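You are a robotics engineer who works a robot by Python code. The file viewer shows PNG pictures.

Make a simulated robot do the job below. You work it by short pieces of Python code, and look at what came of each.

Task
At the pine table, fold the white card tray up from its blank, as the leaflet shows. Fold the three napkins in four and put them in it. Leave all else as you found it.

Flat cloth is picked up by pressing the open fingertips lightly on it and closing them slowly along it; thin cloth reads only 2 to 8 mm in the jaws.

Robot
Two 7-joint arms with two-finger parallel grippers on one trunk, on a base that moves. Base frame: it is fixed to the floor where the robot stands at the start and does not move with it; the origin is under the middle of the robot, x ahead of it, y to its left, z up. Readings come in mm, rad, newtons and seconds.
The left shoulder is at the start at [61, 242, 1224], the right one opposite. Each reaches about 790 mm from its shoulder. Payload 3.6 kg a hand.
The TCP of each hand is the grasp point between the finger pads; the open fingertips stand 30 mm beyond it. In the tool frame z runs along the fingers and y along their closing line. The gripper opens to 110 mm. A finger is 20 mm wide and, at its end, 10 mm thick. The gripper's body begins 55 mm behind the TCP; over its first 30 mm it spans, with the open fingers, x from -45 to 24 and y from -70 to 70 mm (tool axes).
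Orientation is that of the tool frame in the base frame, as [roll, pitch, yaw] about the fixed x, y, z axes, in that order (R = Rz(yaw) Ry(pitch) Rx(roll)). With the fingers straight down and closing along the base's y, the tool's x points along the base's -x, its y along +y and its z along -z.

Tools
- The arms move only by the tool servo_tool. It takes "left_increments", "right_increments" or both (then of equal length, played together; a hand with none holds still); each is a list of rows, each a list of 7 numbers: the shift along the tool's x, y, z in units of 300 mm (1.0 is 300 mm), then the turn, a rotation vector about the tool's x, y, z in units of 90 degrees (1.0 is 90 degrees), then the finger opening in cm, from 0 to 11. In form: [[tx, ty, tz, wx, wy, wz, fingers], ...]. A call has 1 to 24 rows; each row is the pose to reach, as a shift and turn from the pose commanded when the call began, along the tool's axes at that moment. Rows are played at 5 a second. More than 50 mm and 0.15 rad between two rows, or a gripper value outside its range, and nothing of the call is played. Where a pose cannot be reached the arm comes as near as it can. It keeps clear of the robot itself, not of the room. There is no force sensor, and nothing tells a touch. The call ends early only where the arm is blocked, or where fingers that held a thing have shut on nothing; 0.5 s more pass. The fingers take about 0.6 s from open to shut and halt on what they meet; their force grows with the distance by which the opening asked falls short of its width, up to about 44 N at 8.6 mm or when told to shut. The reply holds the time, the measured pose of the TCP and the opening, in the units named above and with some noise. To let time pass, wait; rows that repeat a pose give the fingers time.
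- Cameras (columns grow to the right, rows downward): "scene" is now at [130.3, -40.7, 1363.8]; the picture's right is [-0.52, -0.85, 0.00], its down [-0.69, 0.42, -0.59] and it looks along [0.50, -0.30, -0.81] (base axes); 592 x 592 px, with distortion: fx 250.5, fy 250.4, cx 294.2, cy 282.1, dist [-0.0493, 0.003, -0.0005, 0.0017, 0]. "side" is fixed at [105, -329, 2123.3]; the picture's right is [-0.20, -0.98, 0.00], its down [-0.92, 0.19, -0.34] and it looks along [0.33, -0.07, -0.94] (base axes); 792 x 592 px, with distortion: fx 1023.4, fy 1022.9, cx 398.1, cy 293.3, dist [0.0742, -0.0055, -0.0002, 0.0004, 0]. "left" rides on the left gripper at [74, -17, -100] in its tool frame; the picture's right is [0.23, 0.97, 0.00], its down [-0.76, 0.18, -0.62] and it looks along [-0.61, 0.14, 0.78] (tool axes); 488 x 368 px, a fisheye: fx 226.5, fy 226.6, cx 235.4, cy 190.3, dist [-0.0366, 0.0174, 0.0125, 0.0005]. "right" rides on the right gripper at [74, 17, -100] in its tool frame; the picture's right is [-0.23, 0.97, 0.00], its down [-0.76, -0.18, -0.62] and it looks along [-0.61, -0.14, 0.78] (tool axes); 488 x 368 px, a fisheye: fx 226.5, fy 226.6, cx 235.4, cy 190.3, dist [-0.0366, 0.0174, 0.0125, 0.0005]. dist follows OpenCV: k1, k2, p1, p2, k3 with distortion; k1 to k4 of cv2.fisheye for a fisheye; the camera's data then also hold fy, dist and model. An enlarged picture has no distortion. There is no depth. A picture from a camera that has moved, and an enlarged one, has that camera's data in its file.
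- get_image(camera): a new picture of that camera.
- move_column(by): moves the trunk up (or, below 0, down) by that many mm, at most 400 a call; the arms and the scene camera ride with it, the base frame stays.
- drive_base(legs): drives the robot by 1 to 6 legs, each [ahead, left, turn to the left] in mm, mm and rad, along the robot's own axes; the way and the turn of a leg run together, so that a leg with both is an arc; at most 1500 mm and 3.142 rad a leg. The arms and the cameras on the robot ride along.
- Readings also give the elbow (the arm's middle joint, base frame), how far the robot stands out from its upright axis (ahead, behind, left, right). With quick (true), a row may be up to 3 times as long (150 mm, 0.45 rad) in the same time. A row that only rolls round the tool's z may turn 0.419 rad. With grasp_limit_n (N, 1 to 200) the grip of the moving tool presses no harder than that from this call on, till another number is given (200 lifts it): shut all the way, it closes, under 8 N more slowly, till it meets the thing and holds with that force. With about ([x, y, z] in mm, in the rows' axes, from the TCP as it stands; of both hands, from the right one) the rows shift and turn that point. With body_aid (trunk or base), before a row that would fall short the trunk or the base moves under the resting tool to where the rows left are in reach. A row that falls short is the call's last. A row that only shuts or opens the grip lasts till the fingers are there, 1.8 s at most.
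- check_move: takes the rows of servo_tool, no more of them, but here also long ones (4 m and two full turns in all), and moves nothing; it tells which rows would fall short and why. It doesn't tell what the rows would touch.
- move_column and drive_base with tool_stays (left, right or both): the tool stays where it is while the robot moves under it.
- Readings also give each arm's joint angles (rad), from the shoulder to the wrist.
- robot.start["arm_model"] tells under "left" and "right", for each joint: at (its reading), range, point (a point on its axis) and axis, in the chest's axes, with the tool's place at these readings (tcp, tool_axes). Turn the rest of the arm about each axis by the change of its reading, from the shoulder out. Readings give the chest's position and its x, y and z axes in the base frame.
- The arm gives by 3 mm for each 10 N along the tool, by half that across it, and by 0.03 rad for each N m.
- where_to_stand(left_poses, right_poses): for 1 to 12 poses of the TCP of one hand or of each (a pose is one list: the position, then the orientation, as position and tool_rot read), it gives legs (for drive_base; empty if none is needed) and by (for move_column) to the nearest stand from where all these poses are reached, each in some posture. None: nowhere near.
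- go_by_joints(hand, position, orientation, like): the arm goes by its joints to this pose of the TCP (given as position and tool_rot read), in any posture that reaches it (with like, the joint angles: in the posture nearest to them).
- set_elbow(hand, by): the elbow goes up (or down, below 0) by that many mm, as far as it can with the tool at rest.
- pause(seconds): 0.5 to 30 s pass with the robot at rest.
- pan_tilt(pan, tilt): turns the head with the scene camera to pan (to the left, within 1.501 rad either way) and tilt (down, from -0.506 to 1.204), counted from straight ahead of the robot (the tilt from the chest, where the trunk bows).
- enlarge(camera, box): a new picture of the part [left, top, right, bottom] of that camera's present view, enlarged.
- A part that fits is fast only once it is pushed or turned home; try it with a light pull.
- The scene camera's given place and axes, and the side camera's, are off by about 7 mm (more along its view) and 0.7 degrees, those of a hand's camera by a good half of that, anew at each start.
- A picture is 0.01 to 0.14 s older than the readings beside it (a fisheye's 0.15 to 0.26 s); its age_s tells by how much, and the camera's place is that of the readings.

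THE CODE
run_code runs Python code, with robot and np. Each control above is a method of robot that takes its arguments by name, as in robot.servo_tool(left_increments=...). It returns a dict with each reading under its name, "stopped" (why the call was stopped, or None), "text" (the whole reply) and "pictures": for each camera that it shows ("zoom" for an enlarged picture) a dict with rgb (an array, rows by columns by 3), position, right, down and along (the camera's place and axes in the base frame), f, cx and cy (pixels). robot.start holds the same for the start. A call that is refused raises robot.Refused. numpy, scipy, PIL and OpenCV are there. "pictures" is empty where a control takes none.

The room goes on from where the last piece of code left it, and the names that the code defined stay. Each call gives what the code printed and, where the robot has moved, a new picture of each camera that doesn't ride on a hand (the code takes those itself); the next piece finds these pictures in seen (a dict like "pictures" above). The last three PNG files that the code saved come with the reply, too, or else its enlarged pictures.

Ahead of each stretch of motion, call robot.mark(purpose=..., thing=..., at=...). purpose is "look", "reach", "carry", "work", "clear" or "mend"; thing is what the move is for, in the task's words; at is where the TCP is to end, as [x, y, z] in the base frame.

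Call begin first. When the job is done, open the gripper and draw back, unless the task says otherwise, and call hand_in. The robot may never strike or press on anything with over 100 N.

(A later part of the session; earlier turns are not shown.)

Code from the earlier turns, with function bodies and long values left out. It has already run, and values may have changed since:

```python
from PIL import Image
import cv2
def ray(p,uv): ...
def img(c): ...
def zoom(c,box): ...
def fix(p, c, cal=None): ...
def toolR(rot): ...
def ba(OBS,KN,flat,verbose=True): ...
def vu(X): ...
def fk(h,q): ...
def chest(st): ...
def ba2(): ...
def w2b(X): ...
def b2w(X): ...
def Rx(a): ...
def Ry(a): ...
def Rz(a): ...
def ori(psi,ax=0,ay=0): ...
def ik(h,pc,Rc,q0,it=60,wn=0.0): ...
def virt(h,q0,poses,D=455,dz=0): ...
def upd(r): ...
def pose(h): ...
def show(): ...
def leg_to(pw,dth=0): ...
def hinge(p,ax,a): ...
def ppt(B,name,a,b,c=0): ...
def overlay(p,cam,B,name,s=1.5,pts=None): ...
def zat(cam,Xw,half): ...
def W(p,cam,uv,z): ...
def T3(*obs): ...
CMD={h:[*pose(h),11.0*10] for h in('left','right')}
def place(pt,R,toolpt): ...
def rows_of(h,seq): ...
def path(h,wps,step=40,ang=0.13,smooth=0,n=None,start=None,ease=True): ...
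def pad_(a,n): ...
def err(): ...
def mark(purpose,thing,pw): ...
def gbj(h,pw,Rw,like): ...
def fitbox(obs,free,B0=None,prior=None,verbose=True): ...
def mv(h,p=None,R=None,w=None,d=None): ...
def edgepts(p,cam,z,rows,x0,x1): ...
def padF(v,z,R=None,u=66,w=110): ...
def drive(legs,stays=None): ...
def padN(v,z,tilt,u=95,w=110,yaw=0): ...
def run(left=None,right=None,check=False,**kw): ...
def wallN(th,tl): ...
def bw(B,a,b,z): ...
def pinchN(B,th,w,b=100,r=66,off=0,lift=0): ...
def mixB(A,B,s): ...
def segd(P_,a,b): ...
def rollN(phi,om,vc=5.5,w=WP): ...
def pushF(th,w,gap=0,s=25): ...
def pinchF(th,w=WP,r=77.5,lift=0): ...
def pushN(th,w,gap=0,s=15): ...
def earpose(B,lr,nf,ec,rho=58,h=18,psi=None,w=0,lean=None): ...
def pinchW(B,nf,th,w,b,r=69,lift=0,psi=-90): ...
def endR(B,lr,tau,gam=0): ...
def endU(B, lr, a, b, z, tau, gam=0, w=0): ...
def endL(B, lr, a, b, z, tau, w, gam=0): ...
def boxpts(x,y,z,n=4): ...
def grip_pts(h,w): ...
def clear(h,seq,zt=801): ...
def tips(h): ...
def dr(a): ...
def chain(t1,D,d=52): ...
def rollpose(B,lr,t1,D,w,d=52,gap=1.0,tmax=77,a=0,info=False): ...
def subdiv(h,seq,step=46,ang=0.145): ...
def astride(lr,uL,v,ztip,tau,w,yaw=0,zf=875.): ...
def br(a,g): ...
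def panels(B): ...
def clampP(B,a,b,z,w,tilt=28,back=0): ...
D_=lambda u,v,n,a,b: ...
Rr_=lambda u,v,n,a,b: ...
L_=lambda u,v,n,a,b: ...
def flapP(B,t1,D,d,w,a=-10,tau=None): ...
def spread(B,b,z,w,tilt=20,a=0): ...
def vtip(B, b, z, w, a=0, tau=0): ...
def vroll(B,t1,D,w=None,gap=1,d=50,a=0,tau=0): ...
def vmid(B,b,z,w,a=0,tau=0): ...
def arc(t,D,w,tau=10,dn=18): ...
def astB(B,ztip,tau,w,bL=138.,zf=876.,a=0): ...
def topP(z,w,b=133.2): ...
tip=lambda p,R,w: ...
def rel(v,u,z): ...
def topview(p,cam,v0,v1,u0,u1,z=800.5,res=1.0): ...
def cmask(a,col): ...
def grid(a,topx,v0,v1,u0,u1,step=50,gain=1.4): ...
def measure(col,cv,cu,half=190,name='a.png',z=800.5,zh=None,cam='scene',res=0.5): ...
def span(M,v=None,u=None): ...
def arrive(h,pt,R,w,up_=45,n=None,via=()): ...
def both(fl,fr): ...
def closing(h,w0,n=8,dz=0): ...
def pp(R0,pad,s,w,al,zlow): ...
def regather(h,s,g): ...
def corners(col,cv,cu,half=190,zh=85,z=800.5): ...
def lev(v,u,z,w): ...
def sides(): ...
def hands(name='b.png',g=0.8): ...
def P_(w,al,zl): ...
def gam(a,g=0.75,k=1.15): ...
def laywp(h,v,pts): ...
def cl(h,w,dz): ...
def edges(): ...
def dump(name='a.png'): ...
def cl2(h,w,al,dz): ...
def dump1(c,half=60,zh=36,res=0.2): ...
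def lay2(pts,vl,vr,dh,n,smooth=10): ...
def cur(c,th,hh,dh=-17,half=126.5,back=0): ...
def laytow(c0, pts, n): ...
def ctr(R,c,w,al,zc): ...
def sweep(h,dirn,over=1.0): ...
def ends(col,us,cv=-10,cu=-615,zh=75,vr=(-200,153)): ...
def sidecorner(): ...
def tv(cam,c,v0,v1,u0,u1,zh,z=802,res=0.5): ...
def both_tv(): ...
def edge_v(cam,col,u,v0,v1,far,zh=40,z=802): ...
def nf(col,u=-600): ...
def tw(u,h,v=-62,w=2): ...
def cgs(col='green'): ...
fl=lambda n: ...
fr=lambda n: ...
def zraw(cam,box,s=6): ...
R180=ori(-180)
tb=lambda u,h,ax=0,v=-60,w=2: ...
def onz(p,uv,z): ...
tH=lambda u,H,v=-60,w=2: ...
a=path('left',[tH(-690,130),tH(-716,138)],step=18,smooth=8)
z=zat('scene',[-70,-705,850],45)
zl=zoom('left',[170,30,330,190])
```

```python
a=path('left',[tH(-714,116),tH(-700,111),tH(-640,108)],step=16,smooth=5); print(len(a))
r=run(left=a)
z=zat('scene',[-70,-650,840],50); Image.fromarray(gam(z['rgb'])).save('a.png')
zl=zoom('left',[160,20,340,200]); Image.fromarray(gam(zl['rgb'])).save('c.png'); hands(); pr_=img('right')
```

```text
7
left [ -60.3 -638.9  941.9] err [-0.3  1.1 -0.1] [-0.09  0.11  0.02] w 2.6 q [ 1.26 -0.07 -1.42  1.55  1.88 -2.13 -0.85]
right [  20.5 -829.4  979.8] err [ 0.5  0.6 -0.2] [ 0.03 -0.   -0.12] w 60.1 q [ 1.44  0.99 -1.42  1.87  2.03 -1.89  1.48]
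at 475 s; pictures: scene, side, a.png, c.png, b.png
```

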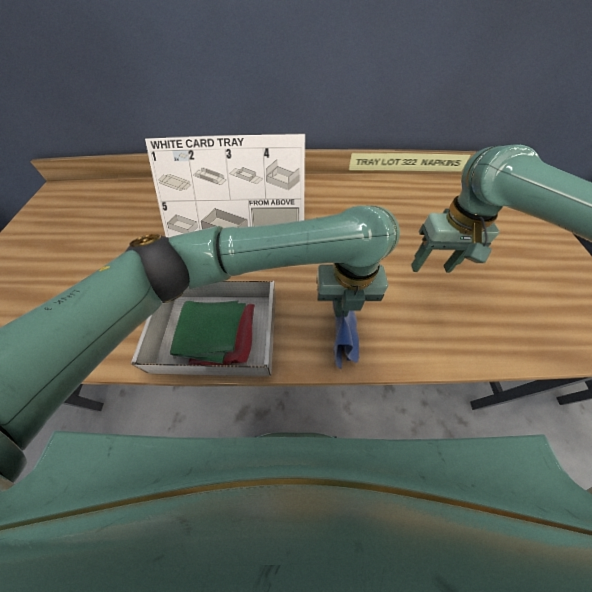

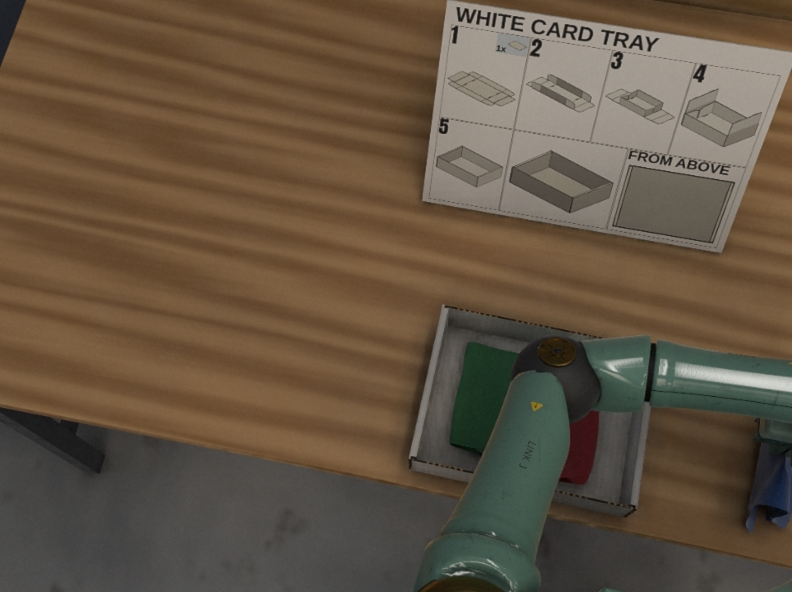

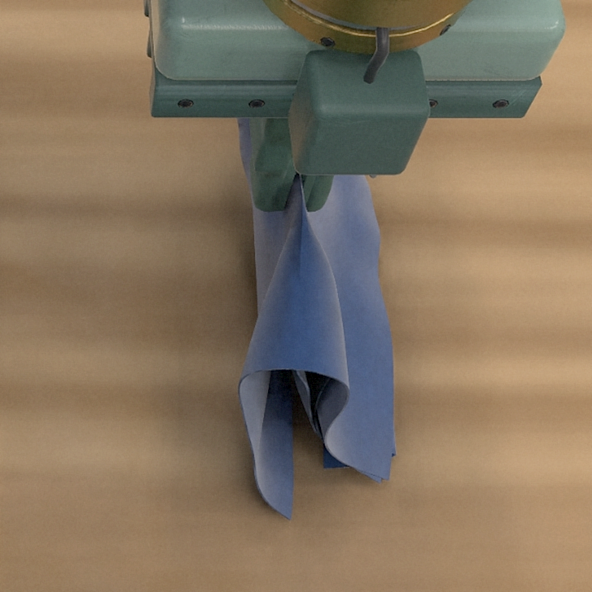

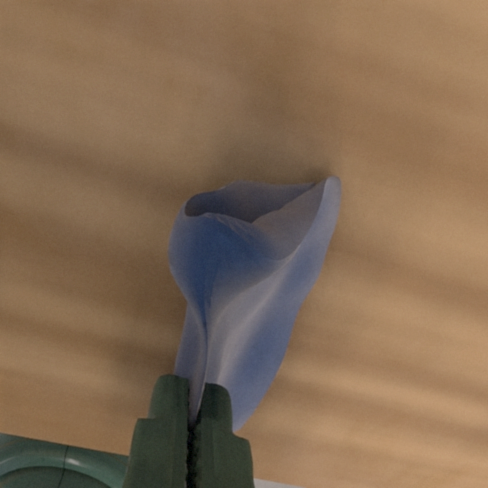

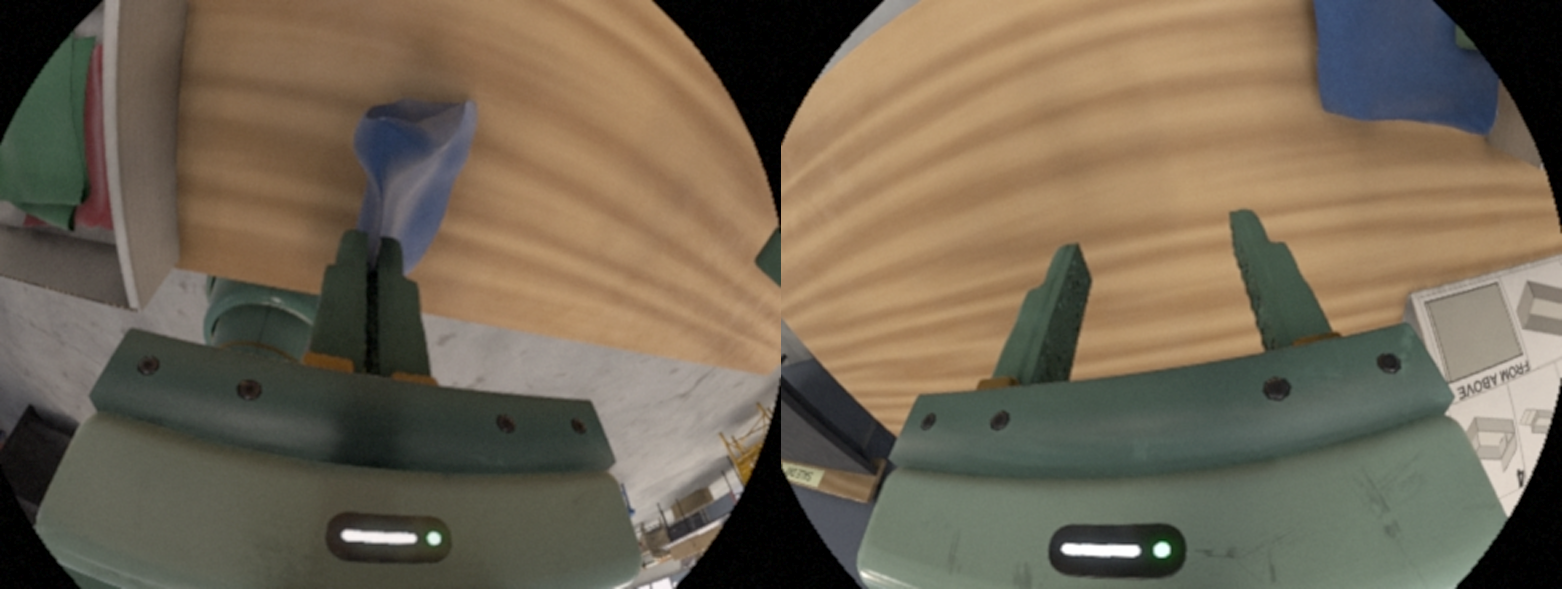

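```python
a=path('left',[tH(-655,126),tH(-690,136)],step=18,smooth=8); print(len(a))
r=run(left=a)
z=zat('scene',[-70,-685,850],45); Image.fromarray(gam(z['rgb'])).save('a.png')
zl=zoom('left',[170,30,330,190]); Image.fromarray(gam(zl['rgb'])).save('c.png'); hands(); pr_=img('right')
```

```text
4
left [ -60.2 -689.4  970.2] err [-0.2  0.6  0.2] [-0.03  0.11  0.02] w 2.6 q [ 1.34 -0.24 -1.41  1.36  1.93 -2.14 -0.86]
right [  20.5 -829.4  979.8] err [ 0.5  0.6 -0.2] [ 0.03 -0.11 -0.12] w 60.1 q [ 1.44  0.99 -1.42  1.87  2.03 -1.89  1.48]
at 478 s; pictures: scene, side, a.png, c.png, b.png
```

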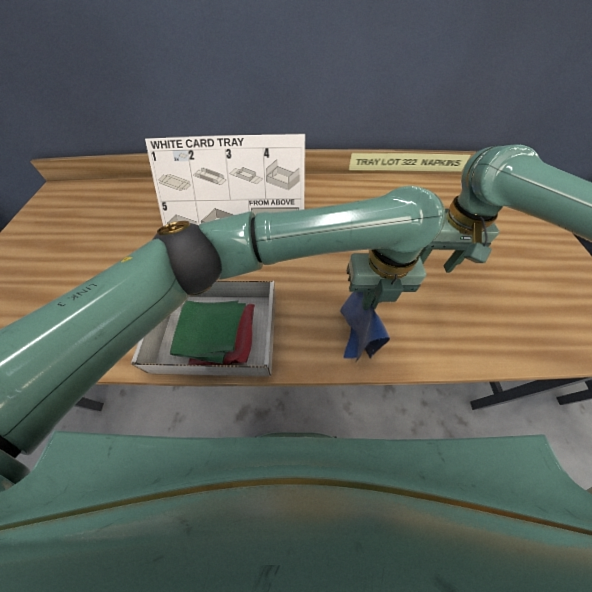

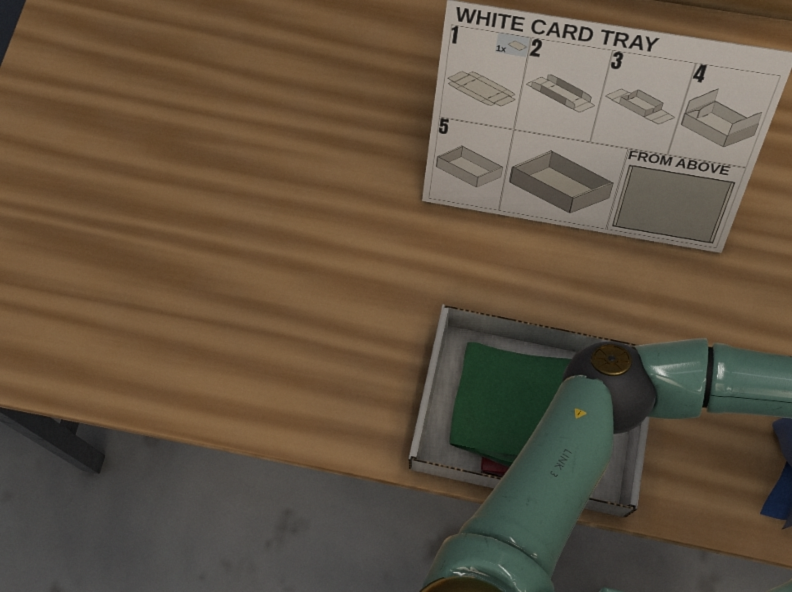

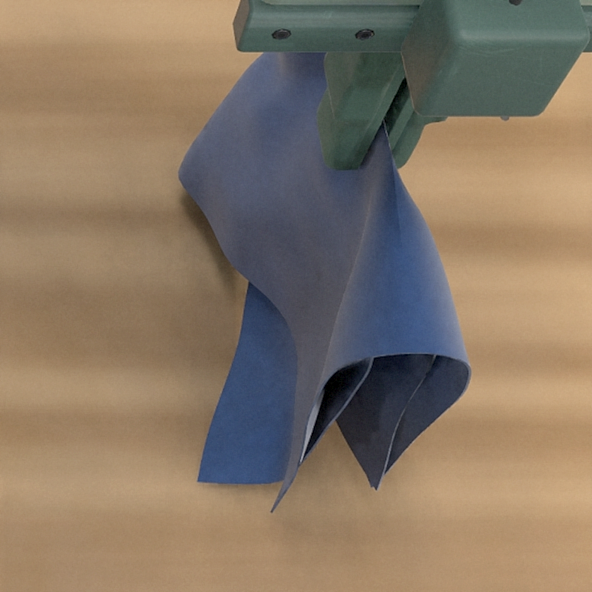

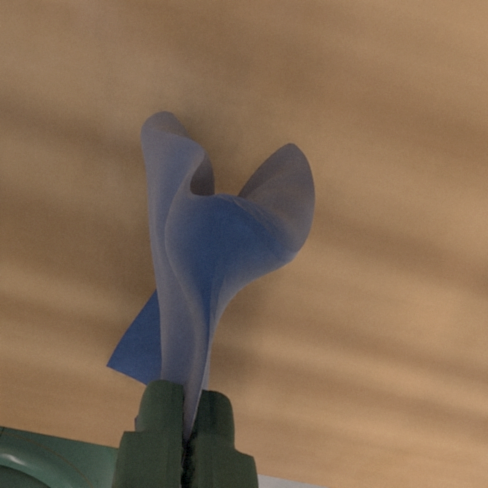

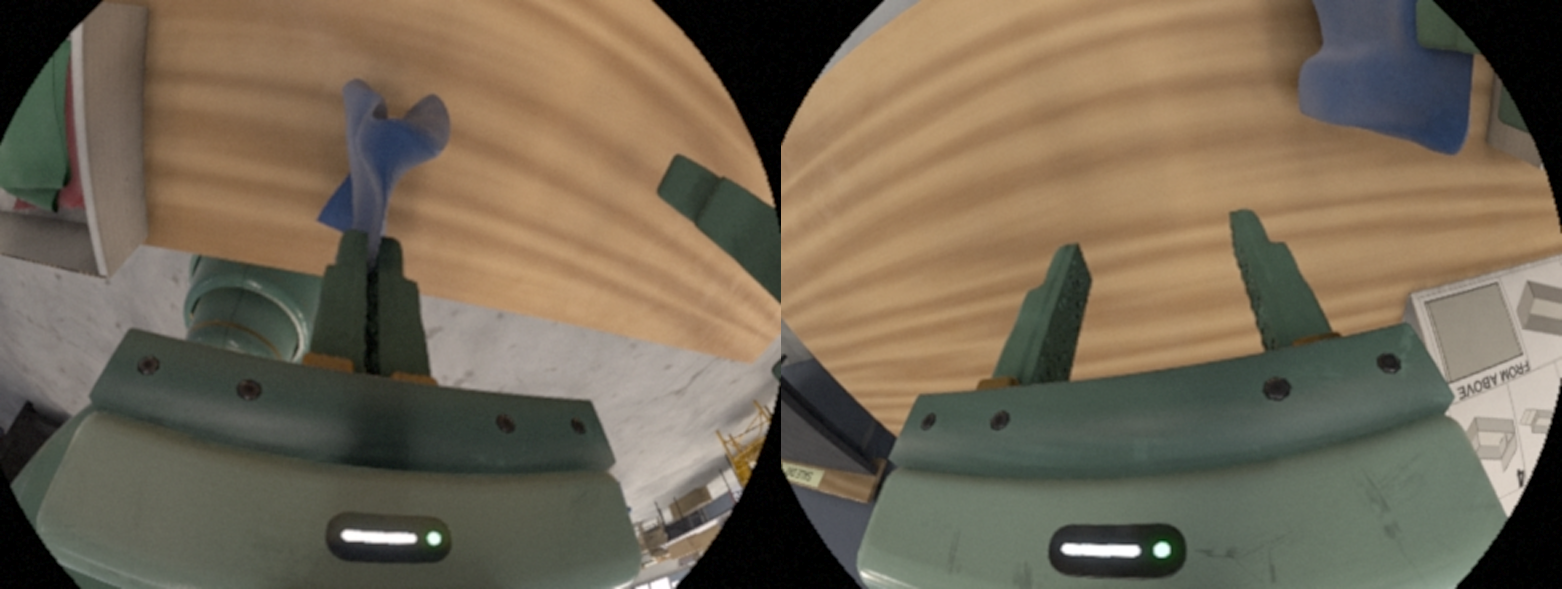

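```python
R90=ori(-90); RK=ori(-90,70)
tL=lambda v,H,u=-612,w=2: tip([v,u,804+H],R90,w)
fl=lambda n:path('left',[tip([-70,-675,804+185],ori(-160),2),tL(-122,200)],smooth=25,ang=0.14,n=n)
fr=lambda n:path('right',[(np.array([-40,-835,940.]),ori(-45,35),20),tip([-112,-735,862],RK,0)],smooth=30,ang=0.14,n=n)
a,b=both(fl,fr); print(len(a))
mark('mend','blue napkin',b[-1][0])
r=run(left=a,right=b); show()
z=zat('scene',[-120,-640,900],70); Image.fromarray(gam(z['rgb'])).save('a.png')
zr=zoom('right',[130,0,370,240]); Image.fromarray(cv2.resize(gam(zr['rgb']),None,fx=1.5,fy=1.5,interpolation=cv2.INTER_CUBIC)).save('c.png'); hands()
```

```text
16
left [-122.5 -611.5 1034.3] err [-0.5  0.5  0.3] [ 0.11  0.09 -0.02] w 2.6 q [ 1.76  0.01 -1.63  1.89  2.19 -1.81  0.87]
right [-112.  -762.6  872.2] err [-0.   0.6 -0.1] [ 0.13  0.03 -0.28] w 0.0 q [ 0.53  1.21 -1.16  1.8   2.86 -0.96  1.37]
left [-122.5 -611.5 1034.3] z [-0.002  0.002 -1.   ] y [ 1.    -0.    -0.002] w 2.6 q [ 1.76  0.01 -1.63  1.89  2.19 -1.81  0.87]
right [-112.  -762.6  872.2] z [ 0.004  0.94  -0.34 ] y [ 1.    -0.005 -0.001] w 0.0 q [ 0.53  1.21 -1.16  1.8   2.86 -0.96  1.37]
robot [-438.2 -545.4    0. ] -0.005 t 481.2
at 483 s; pictures: scene, side, a.png, c.png, b.png
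```

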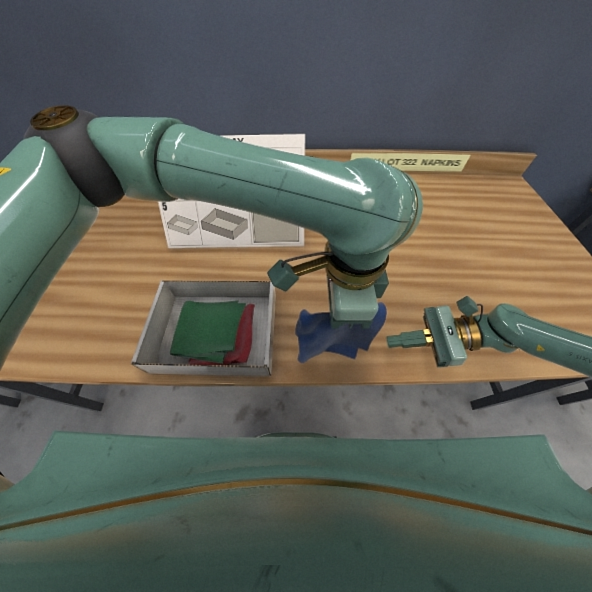

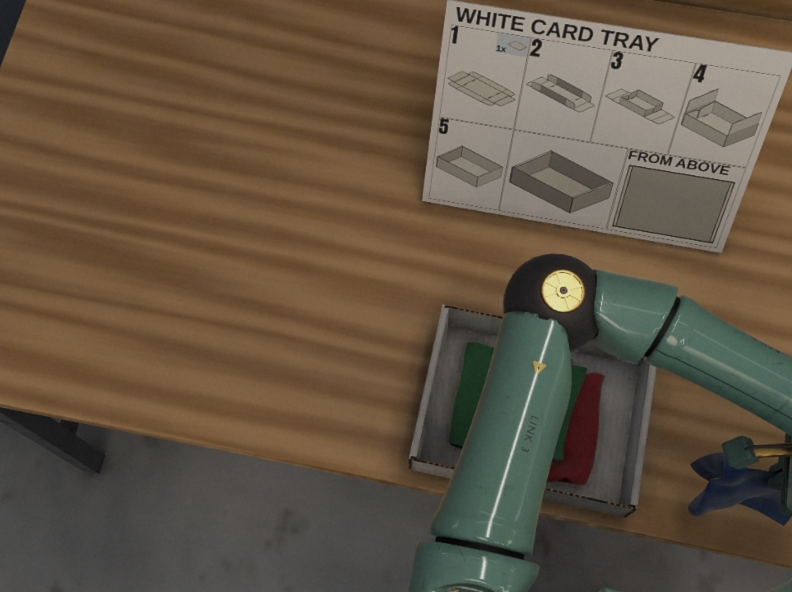

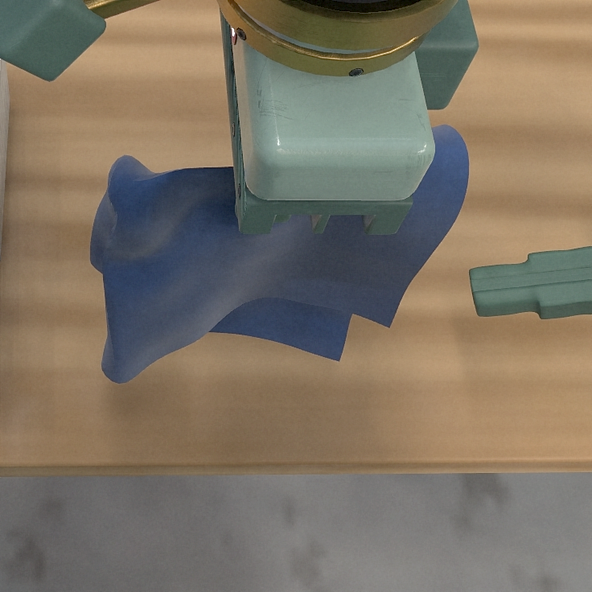

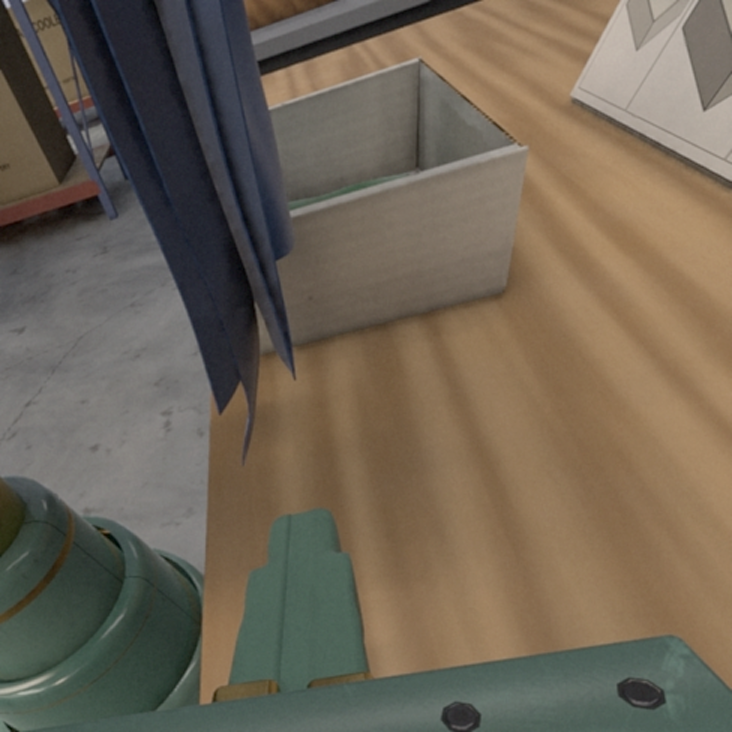

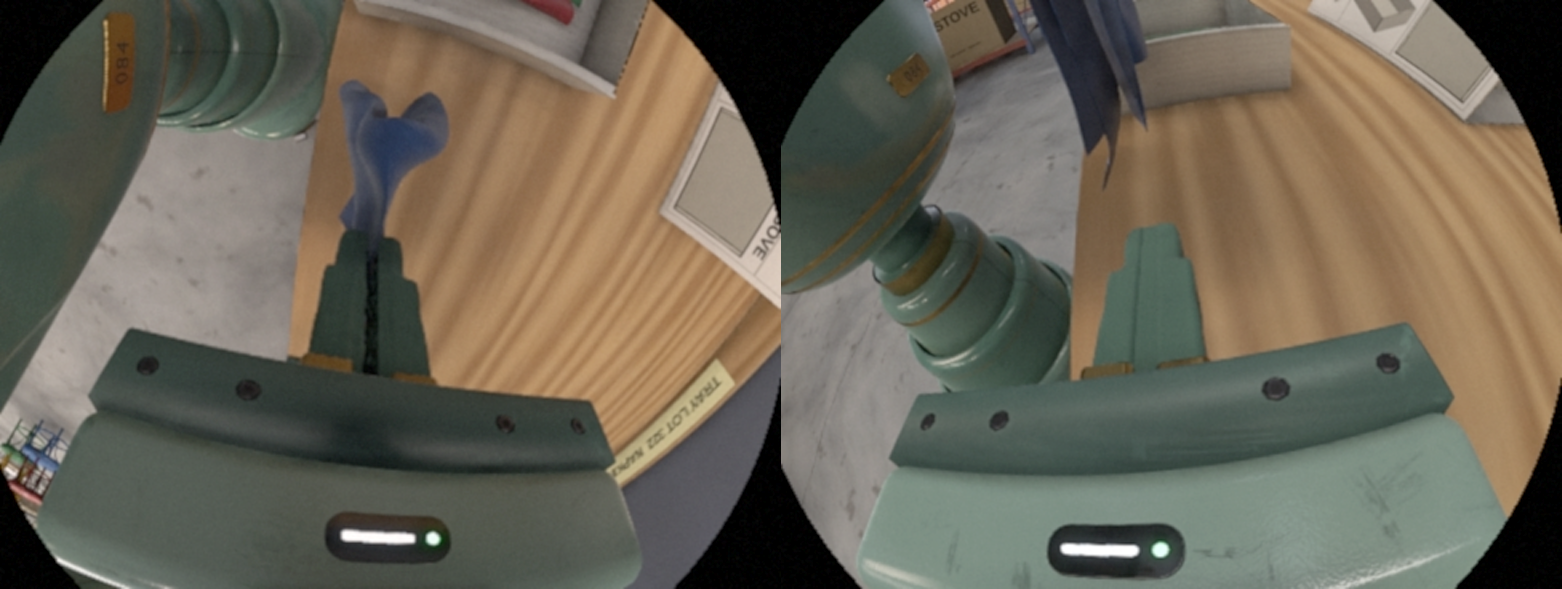

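```python
print('near up',T3((z,'scene',(390,327)),(zr,'right',(220/1.5,412/1.5))))
print('near low',T3((z,'scene',(340,361)),(zr,'right',(244/1.5,464/1.5))))
pf=fix(zr,'right'); o=b2w(np.array(pf['position'])); 
def at_u(uv,u):
    d=b2w(np.array(pf['position'])+ray(pf,uv)[0])-o; return (o+d*(u-o[1])/d[1]).round(1)
for u in (-675,-685): print('far',at_u((295/1.5,378/1.5),u))
print('tips',at_u((300/1.5,512/1.5),-732))
# lower edge of the long layer, seen by the scene camera, on planes v=const
ps=fix(z,'scene'); os_=b2w(np.array(ps['position']))
for uv in ((215,333),(280,340),(270,297)):
    d=b2w(np.array(ps['position'])+ray(ps,uv)[0])-os_
    print(uv,[(os_+d*(v-os_[0])/d[0]).round(0) for v in (-130,-122,-115)])
```

```text
near up (array([-133.1, -686.5,  884.9]), [1.1, 1.1])
near low (array([-137.4, -669.4,  847.9]), [1.0, 1.0])
far [-106.9 -675.   883. ]
far [-106.1 -685.   888.8]
tips [-110.8 -732.   874.9]
(215, 333) [array([-130., -604.,  871.]), array([-122., -607.,  848.]), array([-115., -610.,  828.])]
(280, 340) [array([-130., -638.,  861.]), array([-122., -642.,  837.]), array([-115., -646.,  817.])]
(270, 297) [array([-130., -625.,  918.]), array([-122., -628.,  898.]), array([-115., -632.,  879.])]
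at 483 s; pictures: none, as the robot has not moved
```

```python
tK=lambda v,u,z: tip([v,u,z],RK,0)
b=path('right',[tK(-115,-690,856),tK(-117,-652,856),tK(-129,-652,862),tK(-127,-652,900)],step=18,smooth=6); print(len(b))
mark('mend','blue napkin',b[-1][0])
r=run(right=b)
z=zat('scene',[-120,-640,900],60); Image.fromarray(gam(z['rgb'])).save('a.png')
zr=zoom('right',[130,0,370,240]); Image.fromarray(cv2.resize(gam(zr['rgb']),None,fx=1.5,fy=1.5,interpolation=cv2.INTER_CUBIC)).save('c.png'); hands()
```

```text
9
left [-122.  -611.5 1034.1] err [-0.   0.5  0.1] [ 0.11  0.09 -0.14] w 2.6 q [ 1.76  0.01 -1.63  1.89  2.19 -1.81  0.86]
right [-126.6 -680.1  910.1] err [ 0.4  0.1 -0.2] [-0.1  -0.11 -0.27] w 0.0 q [ 0.54  1.14 -1.13  2.07  2.48 -0.69  1.66]
at 485 s; pictures: scene, side, a.png, c.png, b.png
```

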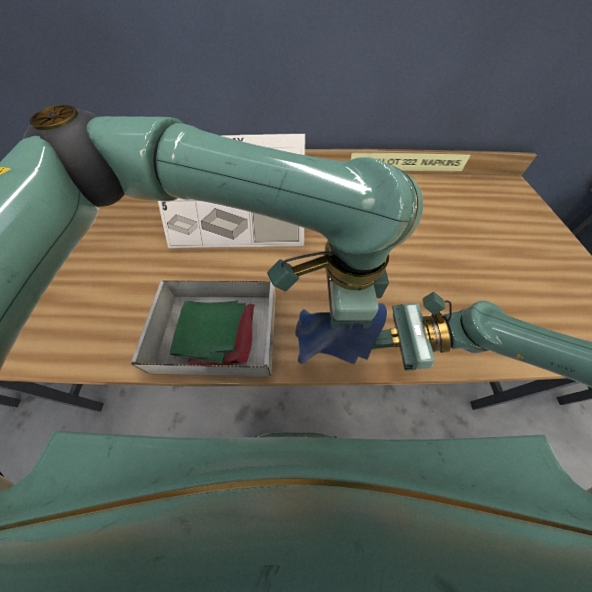

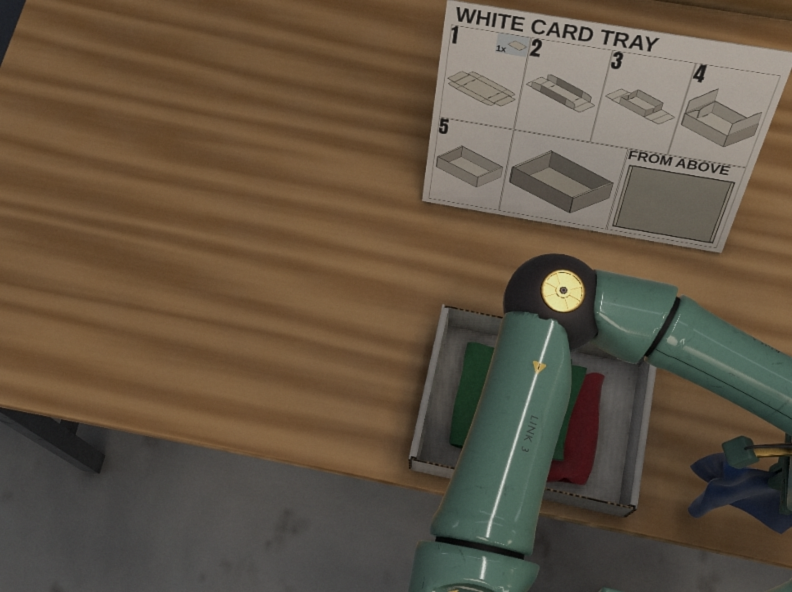

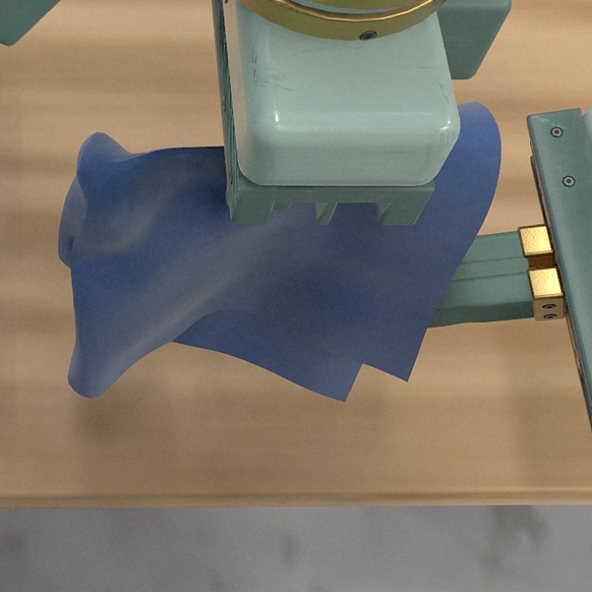

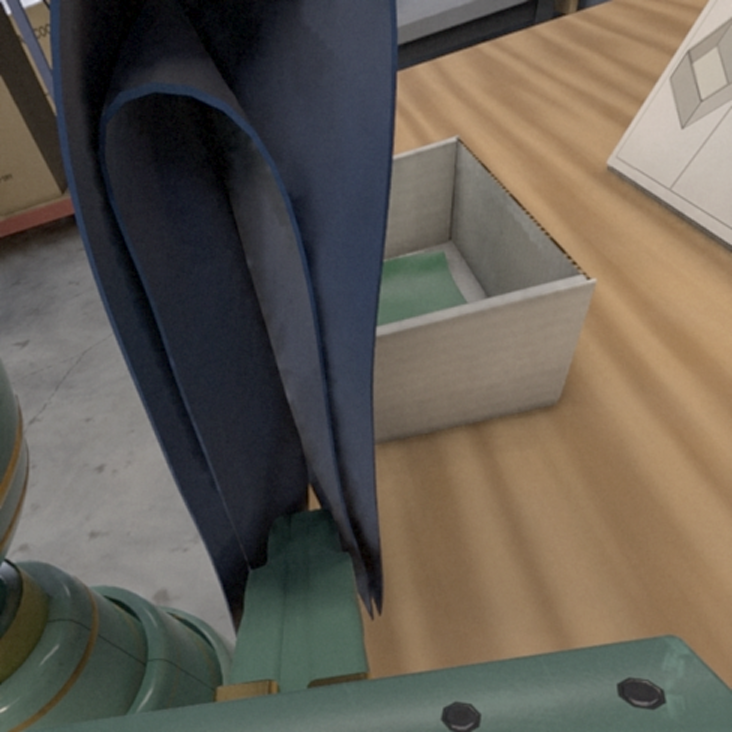

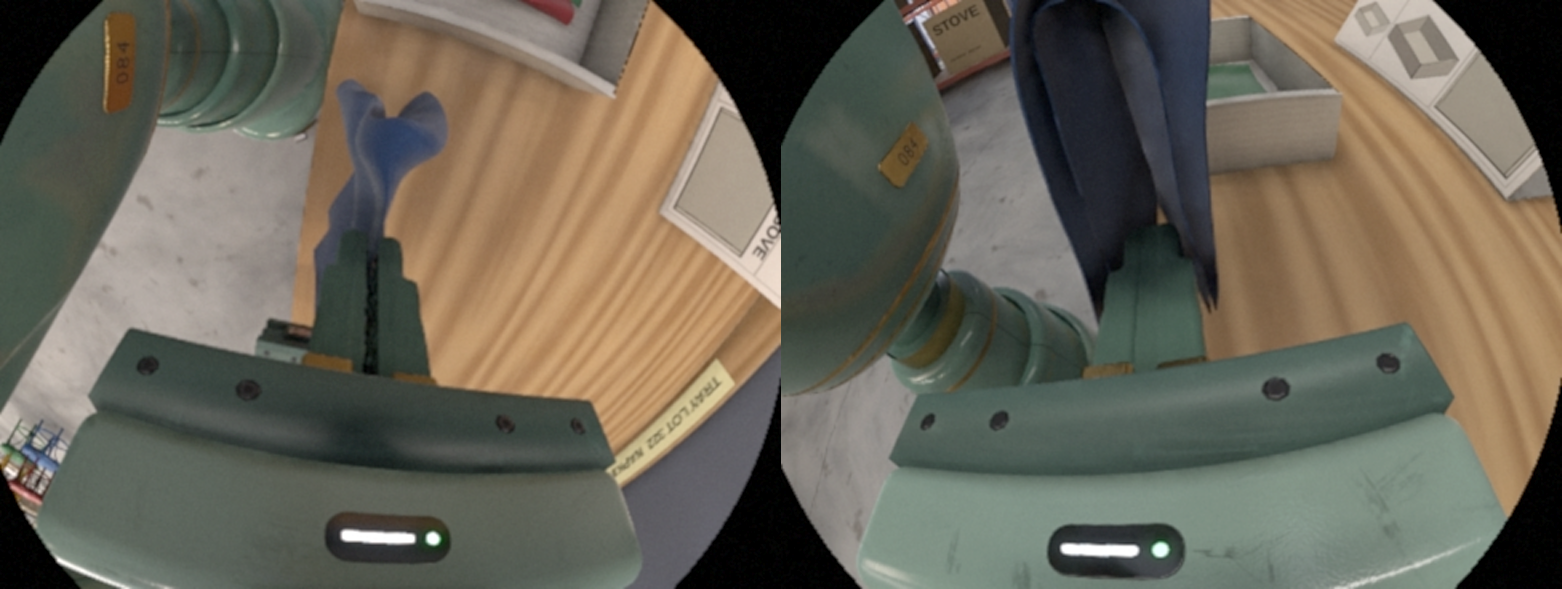

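```python
b=path('right',[tK(-124,-612,919)],step=18)
r=run(right=b)
Lw=[(-121,175),(-118,148),(-104,114),(-70,72)]
th=[30,58,72,82]
Kw=[tK(v+80*np.sin(np.radians(t)),-612,799+H-80*np.cos(np.radians(t))) for (v,H),t in zip(Lw,th)]
def seg(h,wps,k=2):
    out=[]; st=tuple(CMD[h])
    for w_ in wps: out+=path(h,[w_],n=k,start=st,ease=False); st=out[-1]
    return out
a=seg('left',[tL(v,H) for v,H in Lw],3); b=seg('right',Kw,3)
mark('mend','blue napkin',a[-1][0])
r=run(left=a,right=b)
z=zat('scene',[-60,-612,850],70); Image.fromarray(gam(z['rgb'])).save('a.png')
zs=zat('side',[-40,-600,850],140); Image.fromarray(gam(zs['rgb'])).save('c.png'); hands()
```

```text
left [-122.  -611.5 1034.2] err [-0.   0.5  0.2] [ 0.11  0.09 -0.14] w 2.6 q [ 1.76  0.01 -1.63  1.89  2.19 -1.81  0.86]
right [-123.7 -640.1  929.6] err [0.3 0.1 0.3] [-0.1  -0.17 -0.08] w 0.0 q [ 0.66  1.08 -1.22  2.13  2.28 -0.58  1.87]
left [ -70.3 -611.8  906.4] err [-0.3  0.2  0.4] [-0.11  0.09 -0.19] w 2.6 q [ 1.45  0.02 -1.73  1.64  1.84 -1.71  0.6 ]
right [   9.9 -639.4  870. ] err [ 0.7  0.8 -0.1] [-0.21 -0.21  0.1 ] w 0.0 q [ 0.77  0.72 -1.14  1.48  2.54 -0.98  1.76]
at 490 s; pictures: scene, side, a.png, c.png, b.png
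```

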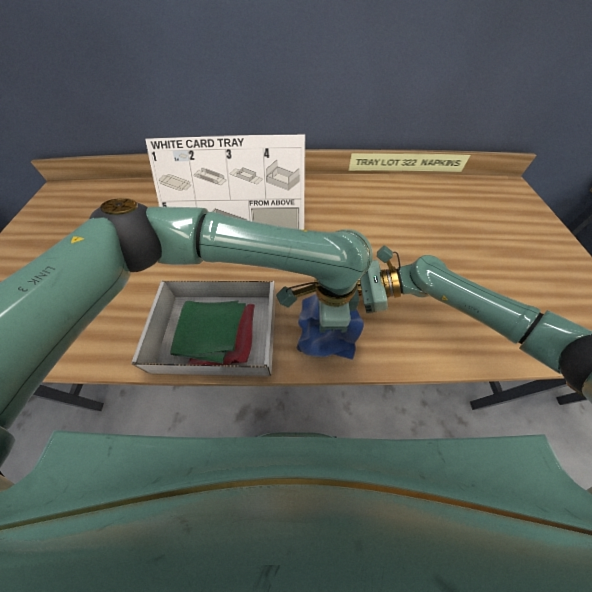

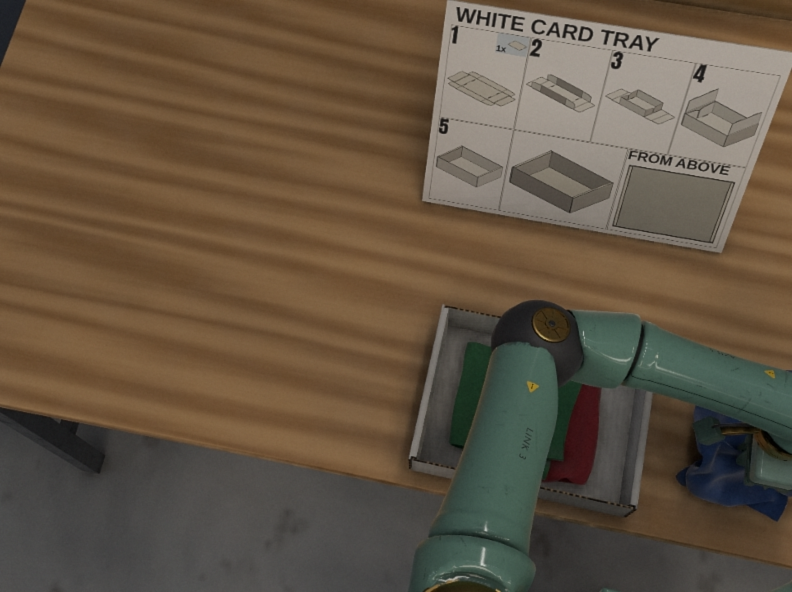

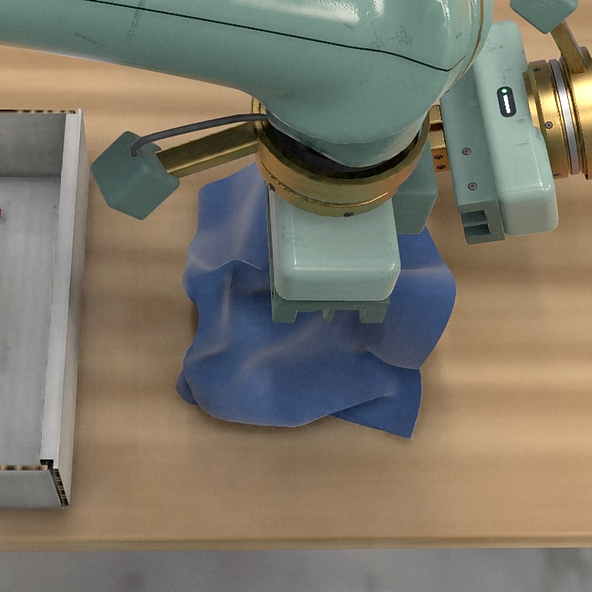

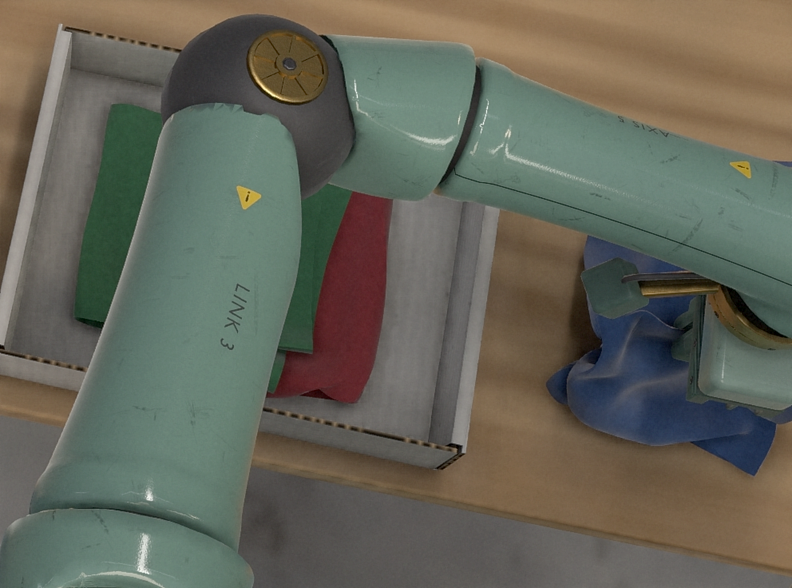

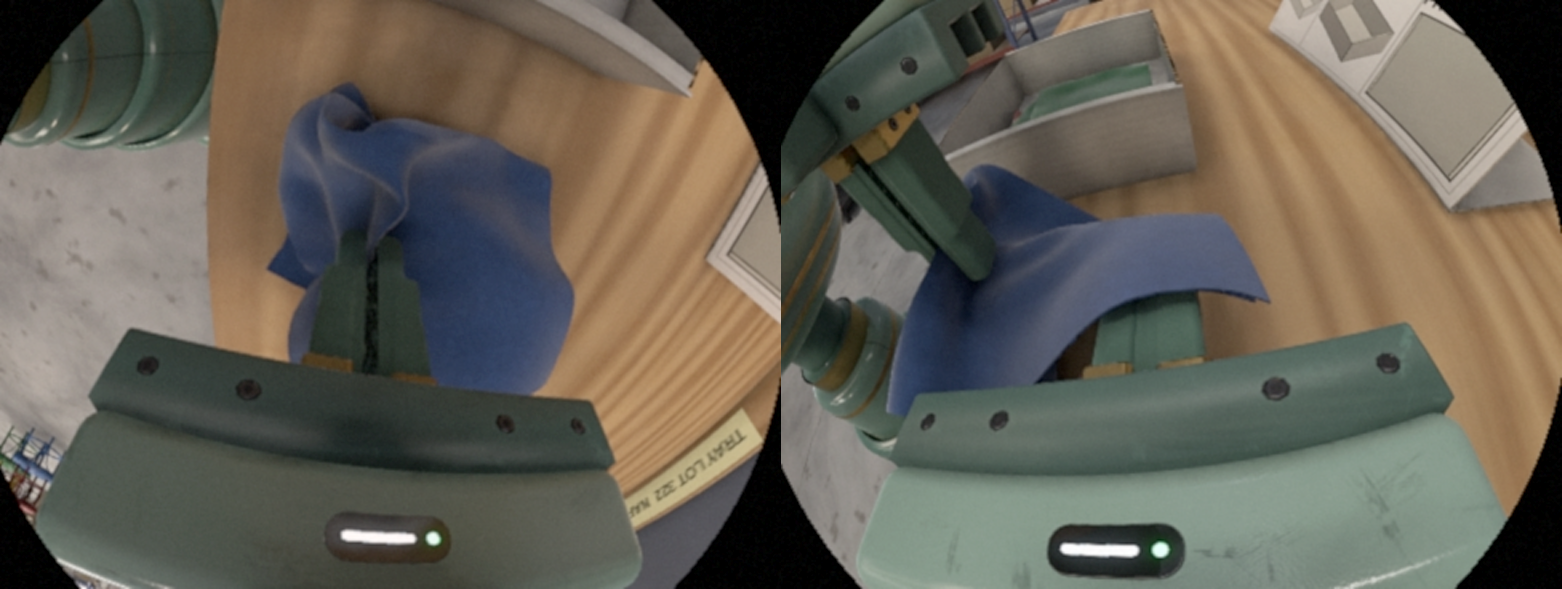

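```python
def pair(v,H,t=80,r_=80): return tL(v,H),tK(v+r_*np.sin(np.radians(t)),-612,799+H-r_*np.cos(np.radians(t)))
P=[pair(-85,140),pair(-130,165)]
a=seg('left',[p[0] for p in P],3); b=seg('right',[p[1] for p in P],3)
r=run(left=a,right=b)
z=zat('scene',[-120,-612,880],65); Image.fromarray(gam(z['rgb'])).save('a.png')
zs=zat('side',[-110,-600,880],100); Image.fromarray(gam(zs['rgb'])).save('c.png'); hands(); pl_=img('left'); pr_=img('right')
```

```text
left [-129.8 -611.4  999.2] err [0.2 0.6 0.2] [ 0.    0.09 -0.19] w 2.6 q [ 1.68  0.   -1.68  1.9   2.09 -1.78  0.88]
right [ -50.7 -639.5  960.5] err [0.5 0.7 0.1] [-0.21 -0.17 -0.2 ] w 0.0 q [ 0.84  0.98 -1.2   1.97  2.4  -0.74  1.99]
at 493 s; pictures: scene, side, a.png, c.png, b.png
```

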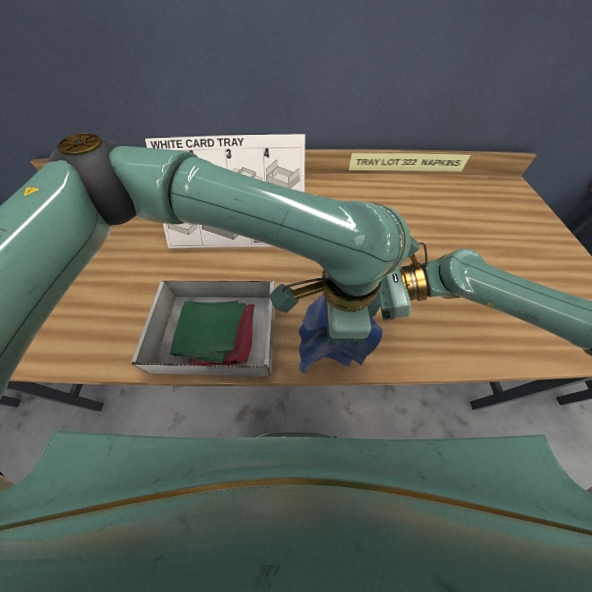

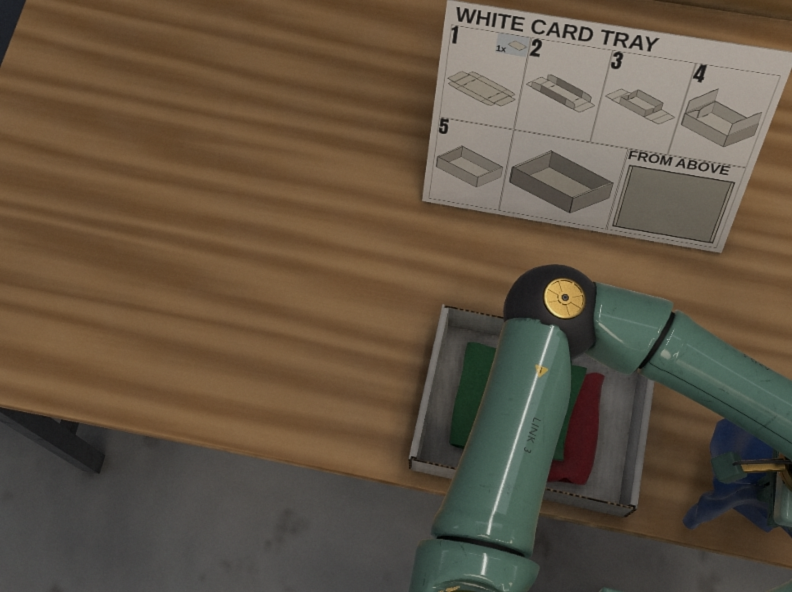

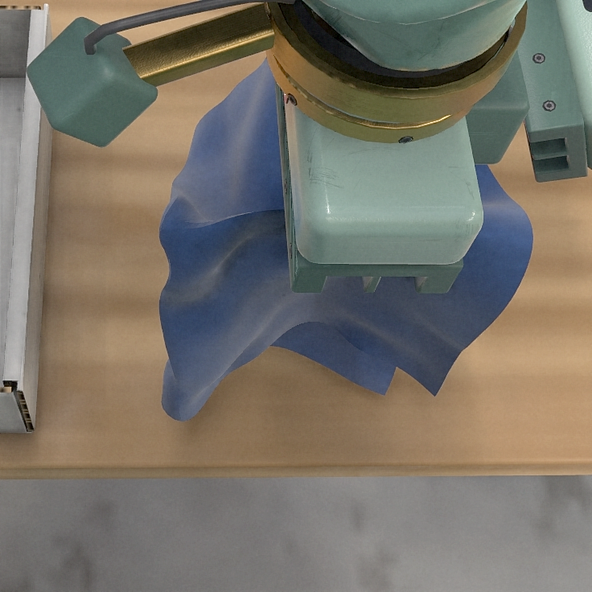

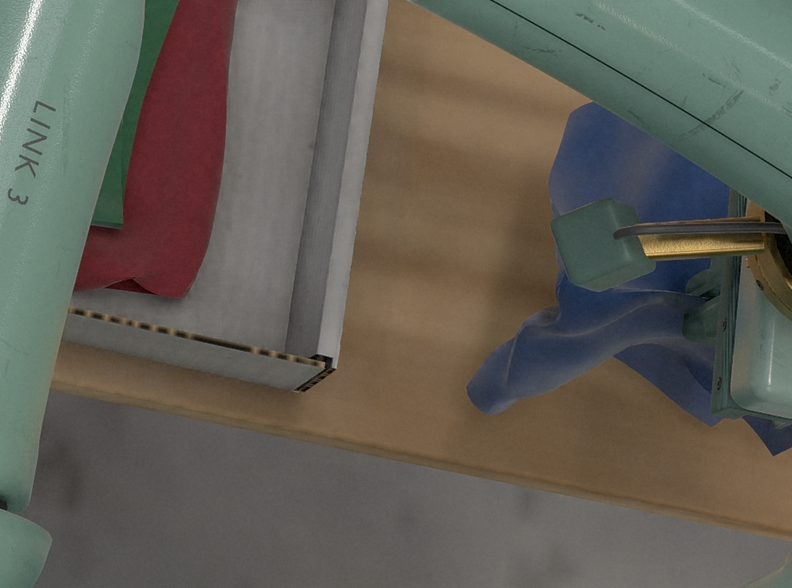

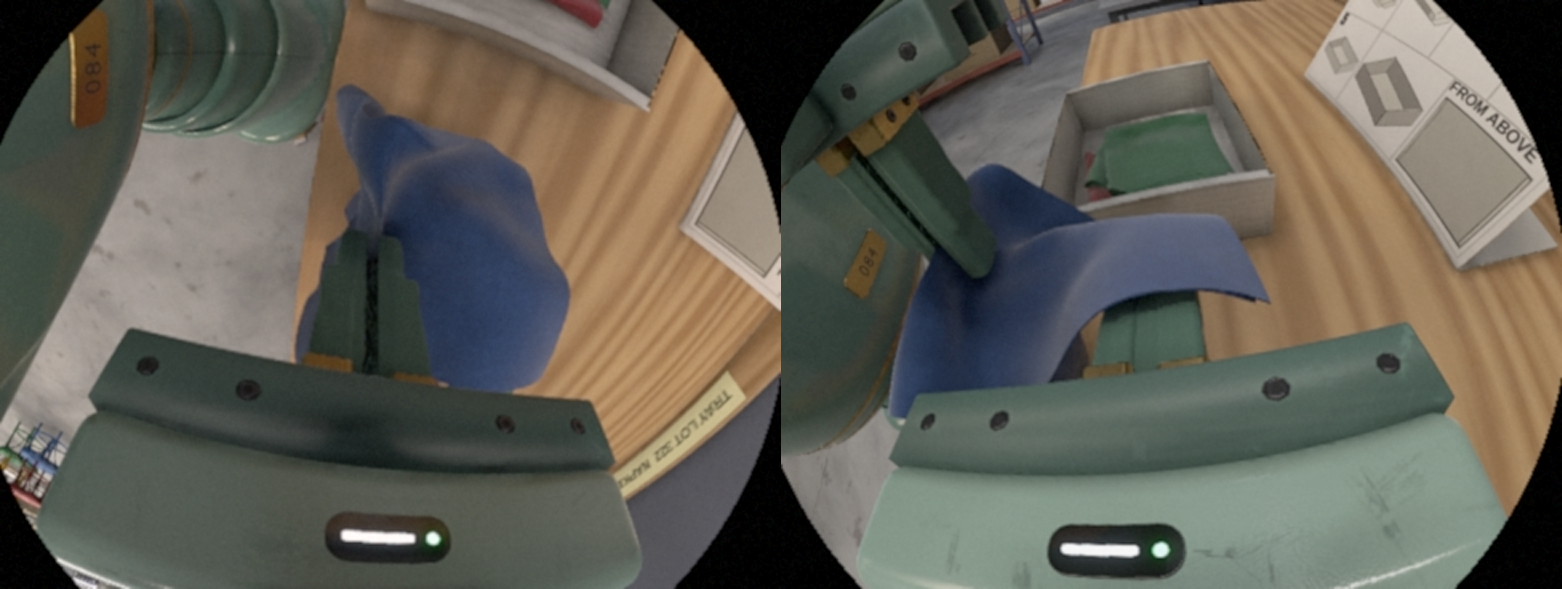

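```python
P=[pair(-212,160),pair(-214,96,82),pair(-150,88,84),pair(-85,62,86)]
a=seg('left',[p[0] for p in P],3); b=seg('right',[p[1] for p in P],3)
r=run(left=a,right=b)
z=zat('scene',[-100,-612,840],65); Image.fromarray(gam(z['rgb'])).save('a.png')
zs=zat('side',[-100,-600,840],100); Image.fromarray(gam(zs['rgb'])).save('c.png'); hands()
```

```text
Traceback (most recent call last):
  File "code273", line 3, in <module>
    r=run(left=a,right=b)
  File "code31", line 9, in run
    if 'every row is in reach' not in r['text']: raise RuntimeError('not run: '+r['text'])
                                                 ^^^^^^^^^^^^^^^^^^^^^^^^^^^^^^^^^^^^^^^^^
RuntimeError: not run: left hand would fall short: row 3, 4, 5, 6 (row 3: the arm would meet the robot's body; short by 22.0 mm and 0.0 rad; another posture of the arm reaches the last pose; with body_aid the robot looks for a place from which the rows are in reach)
at 493 s; pictures: scene, side
```

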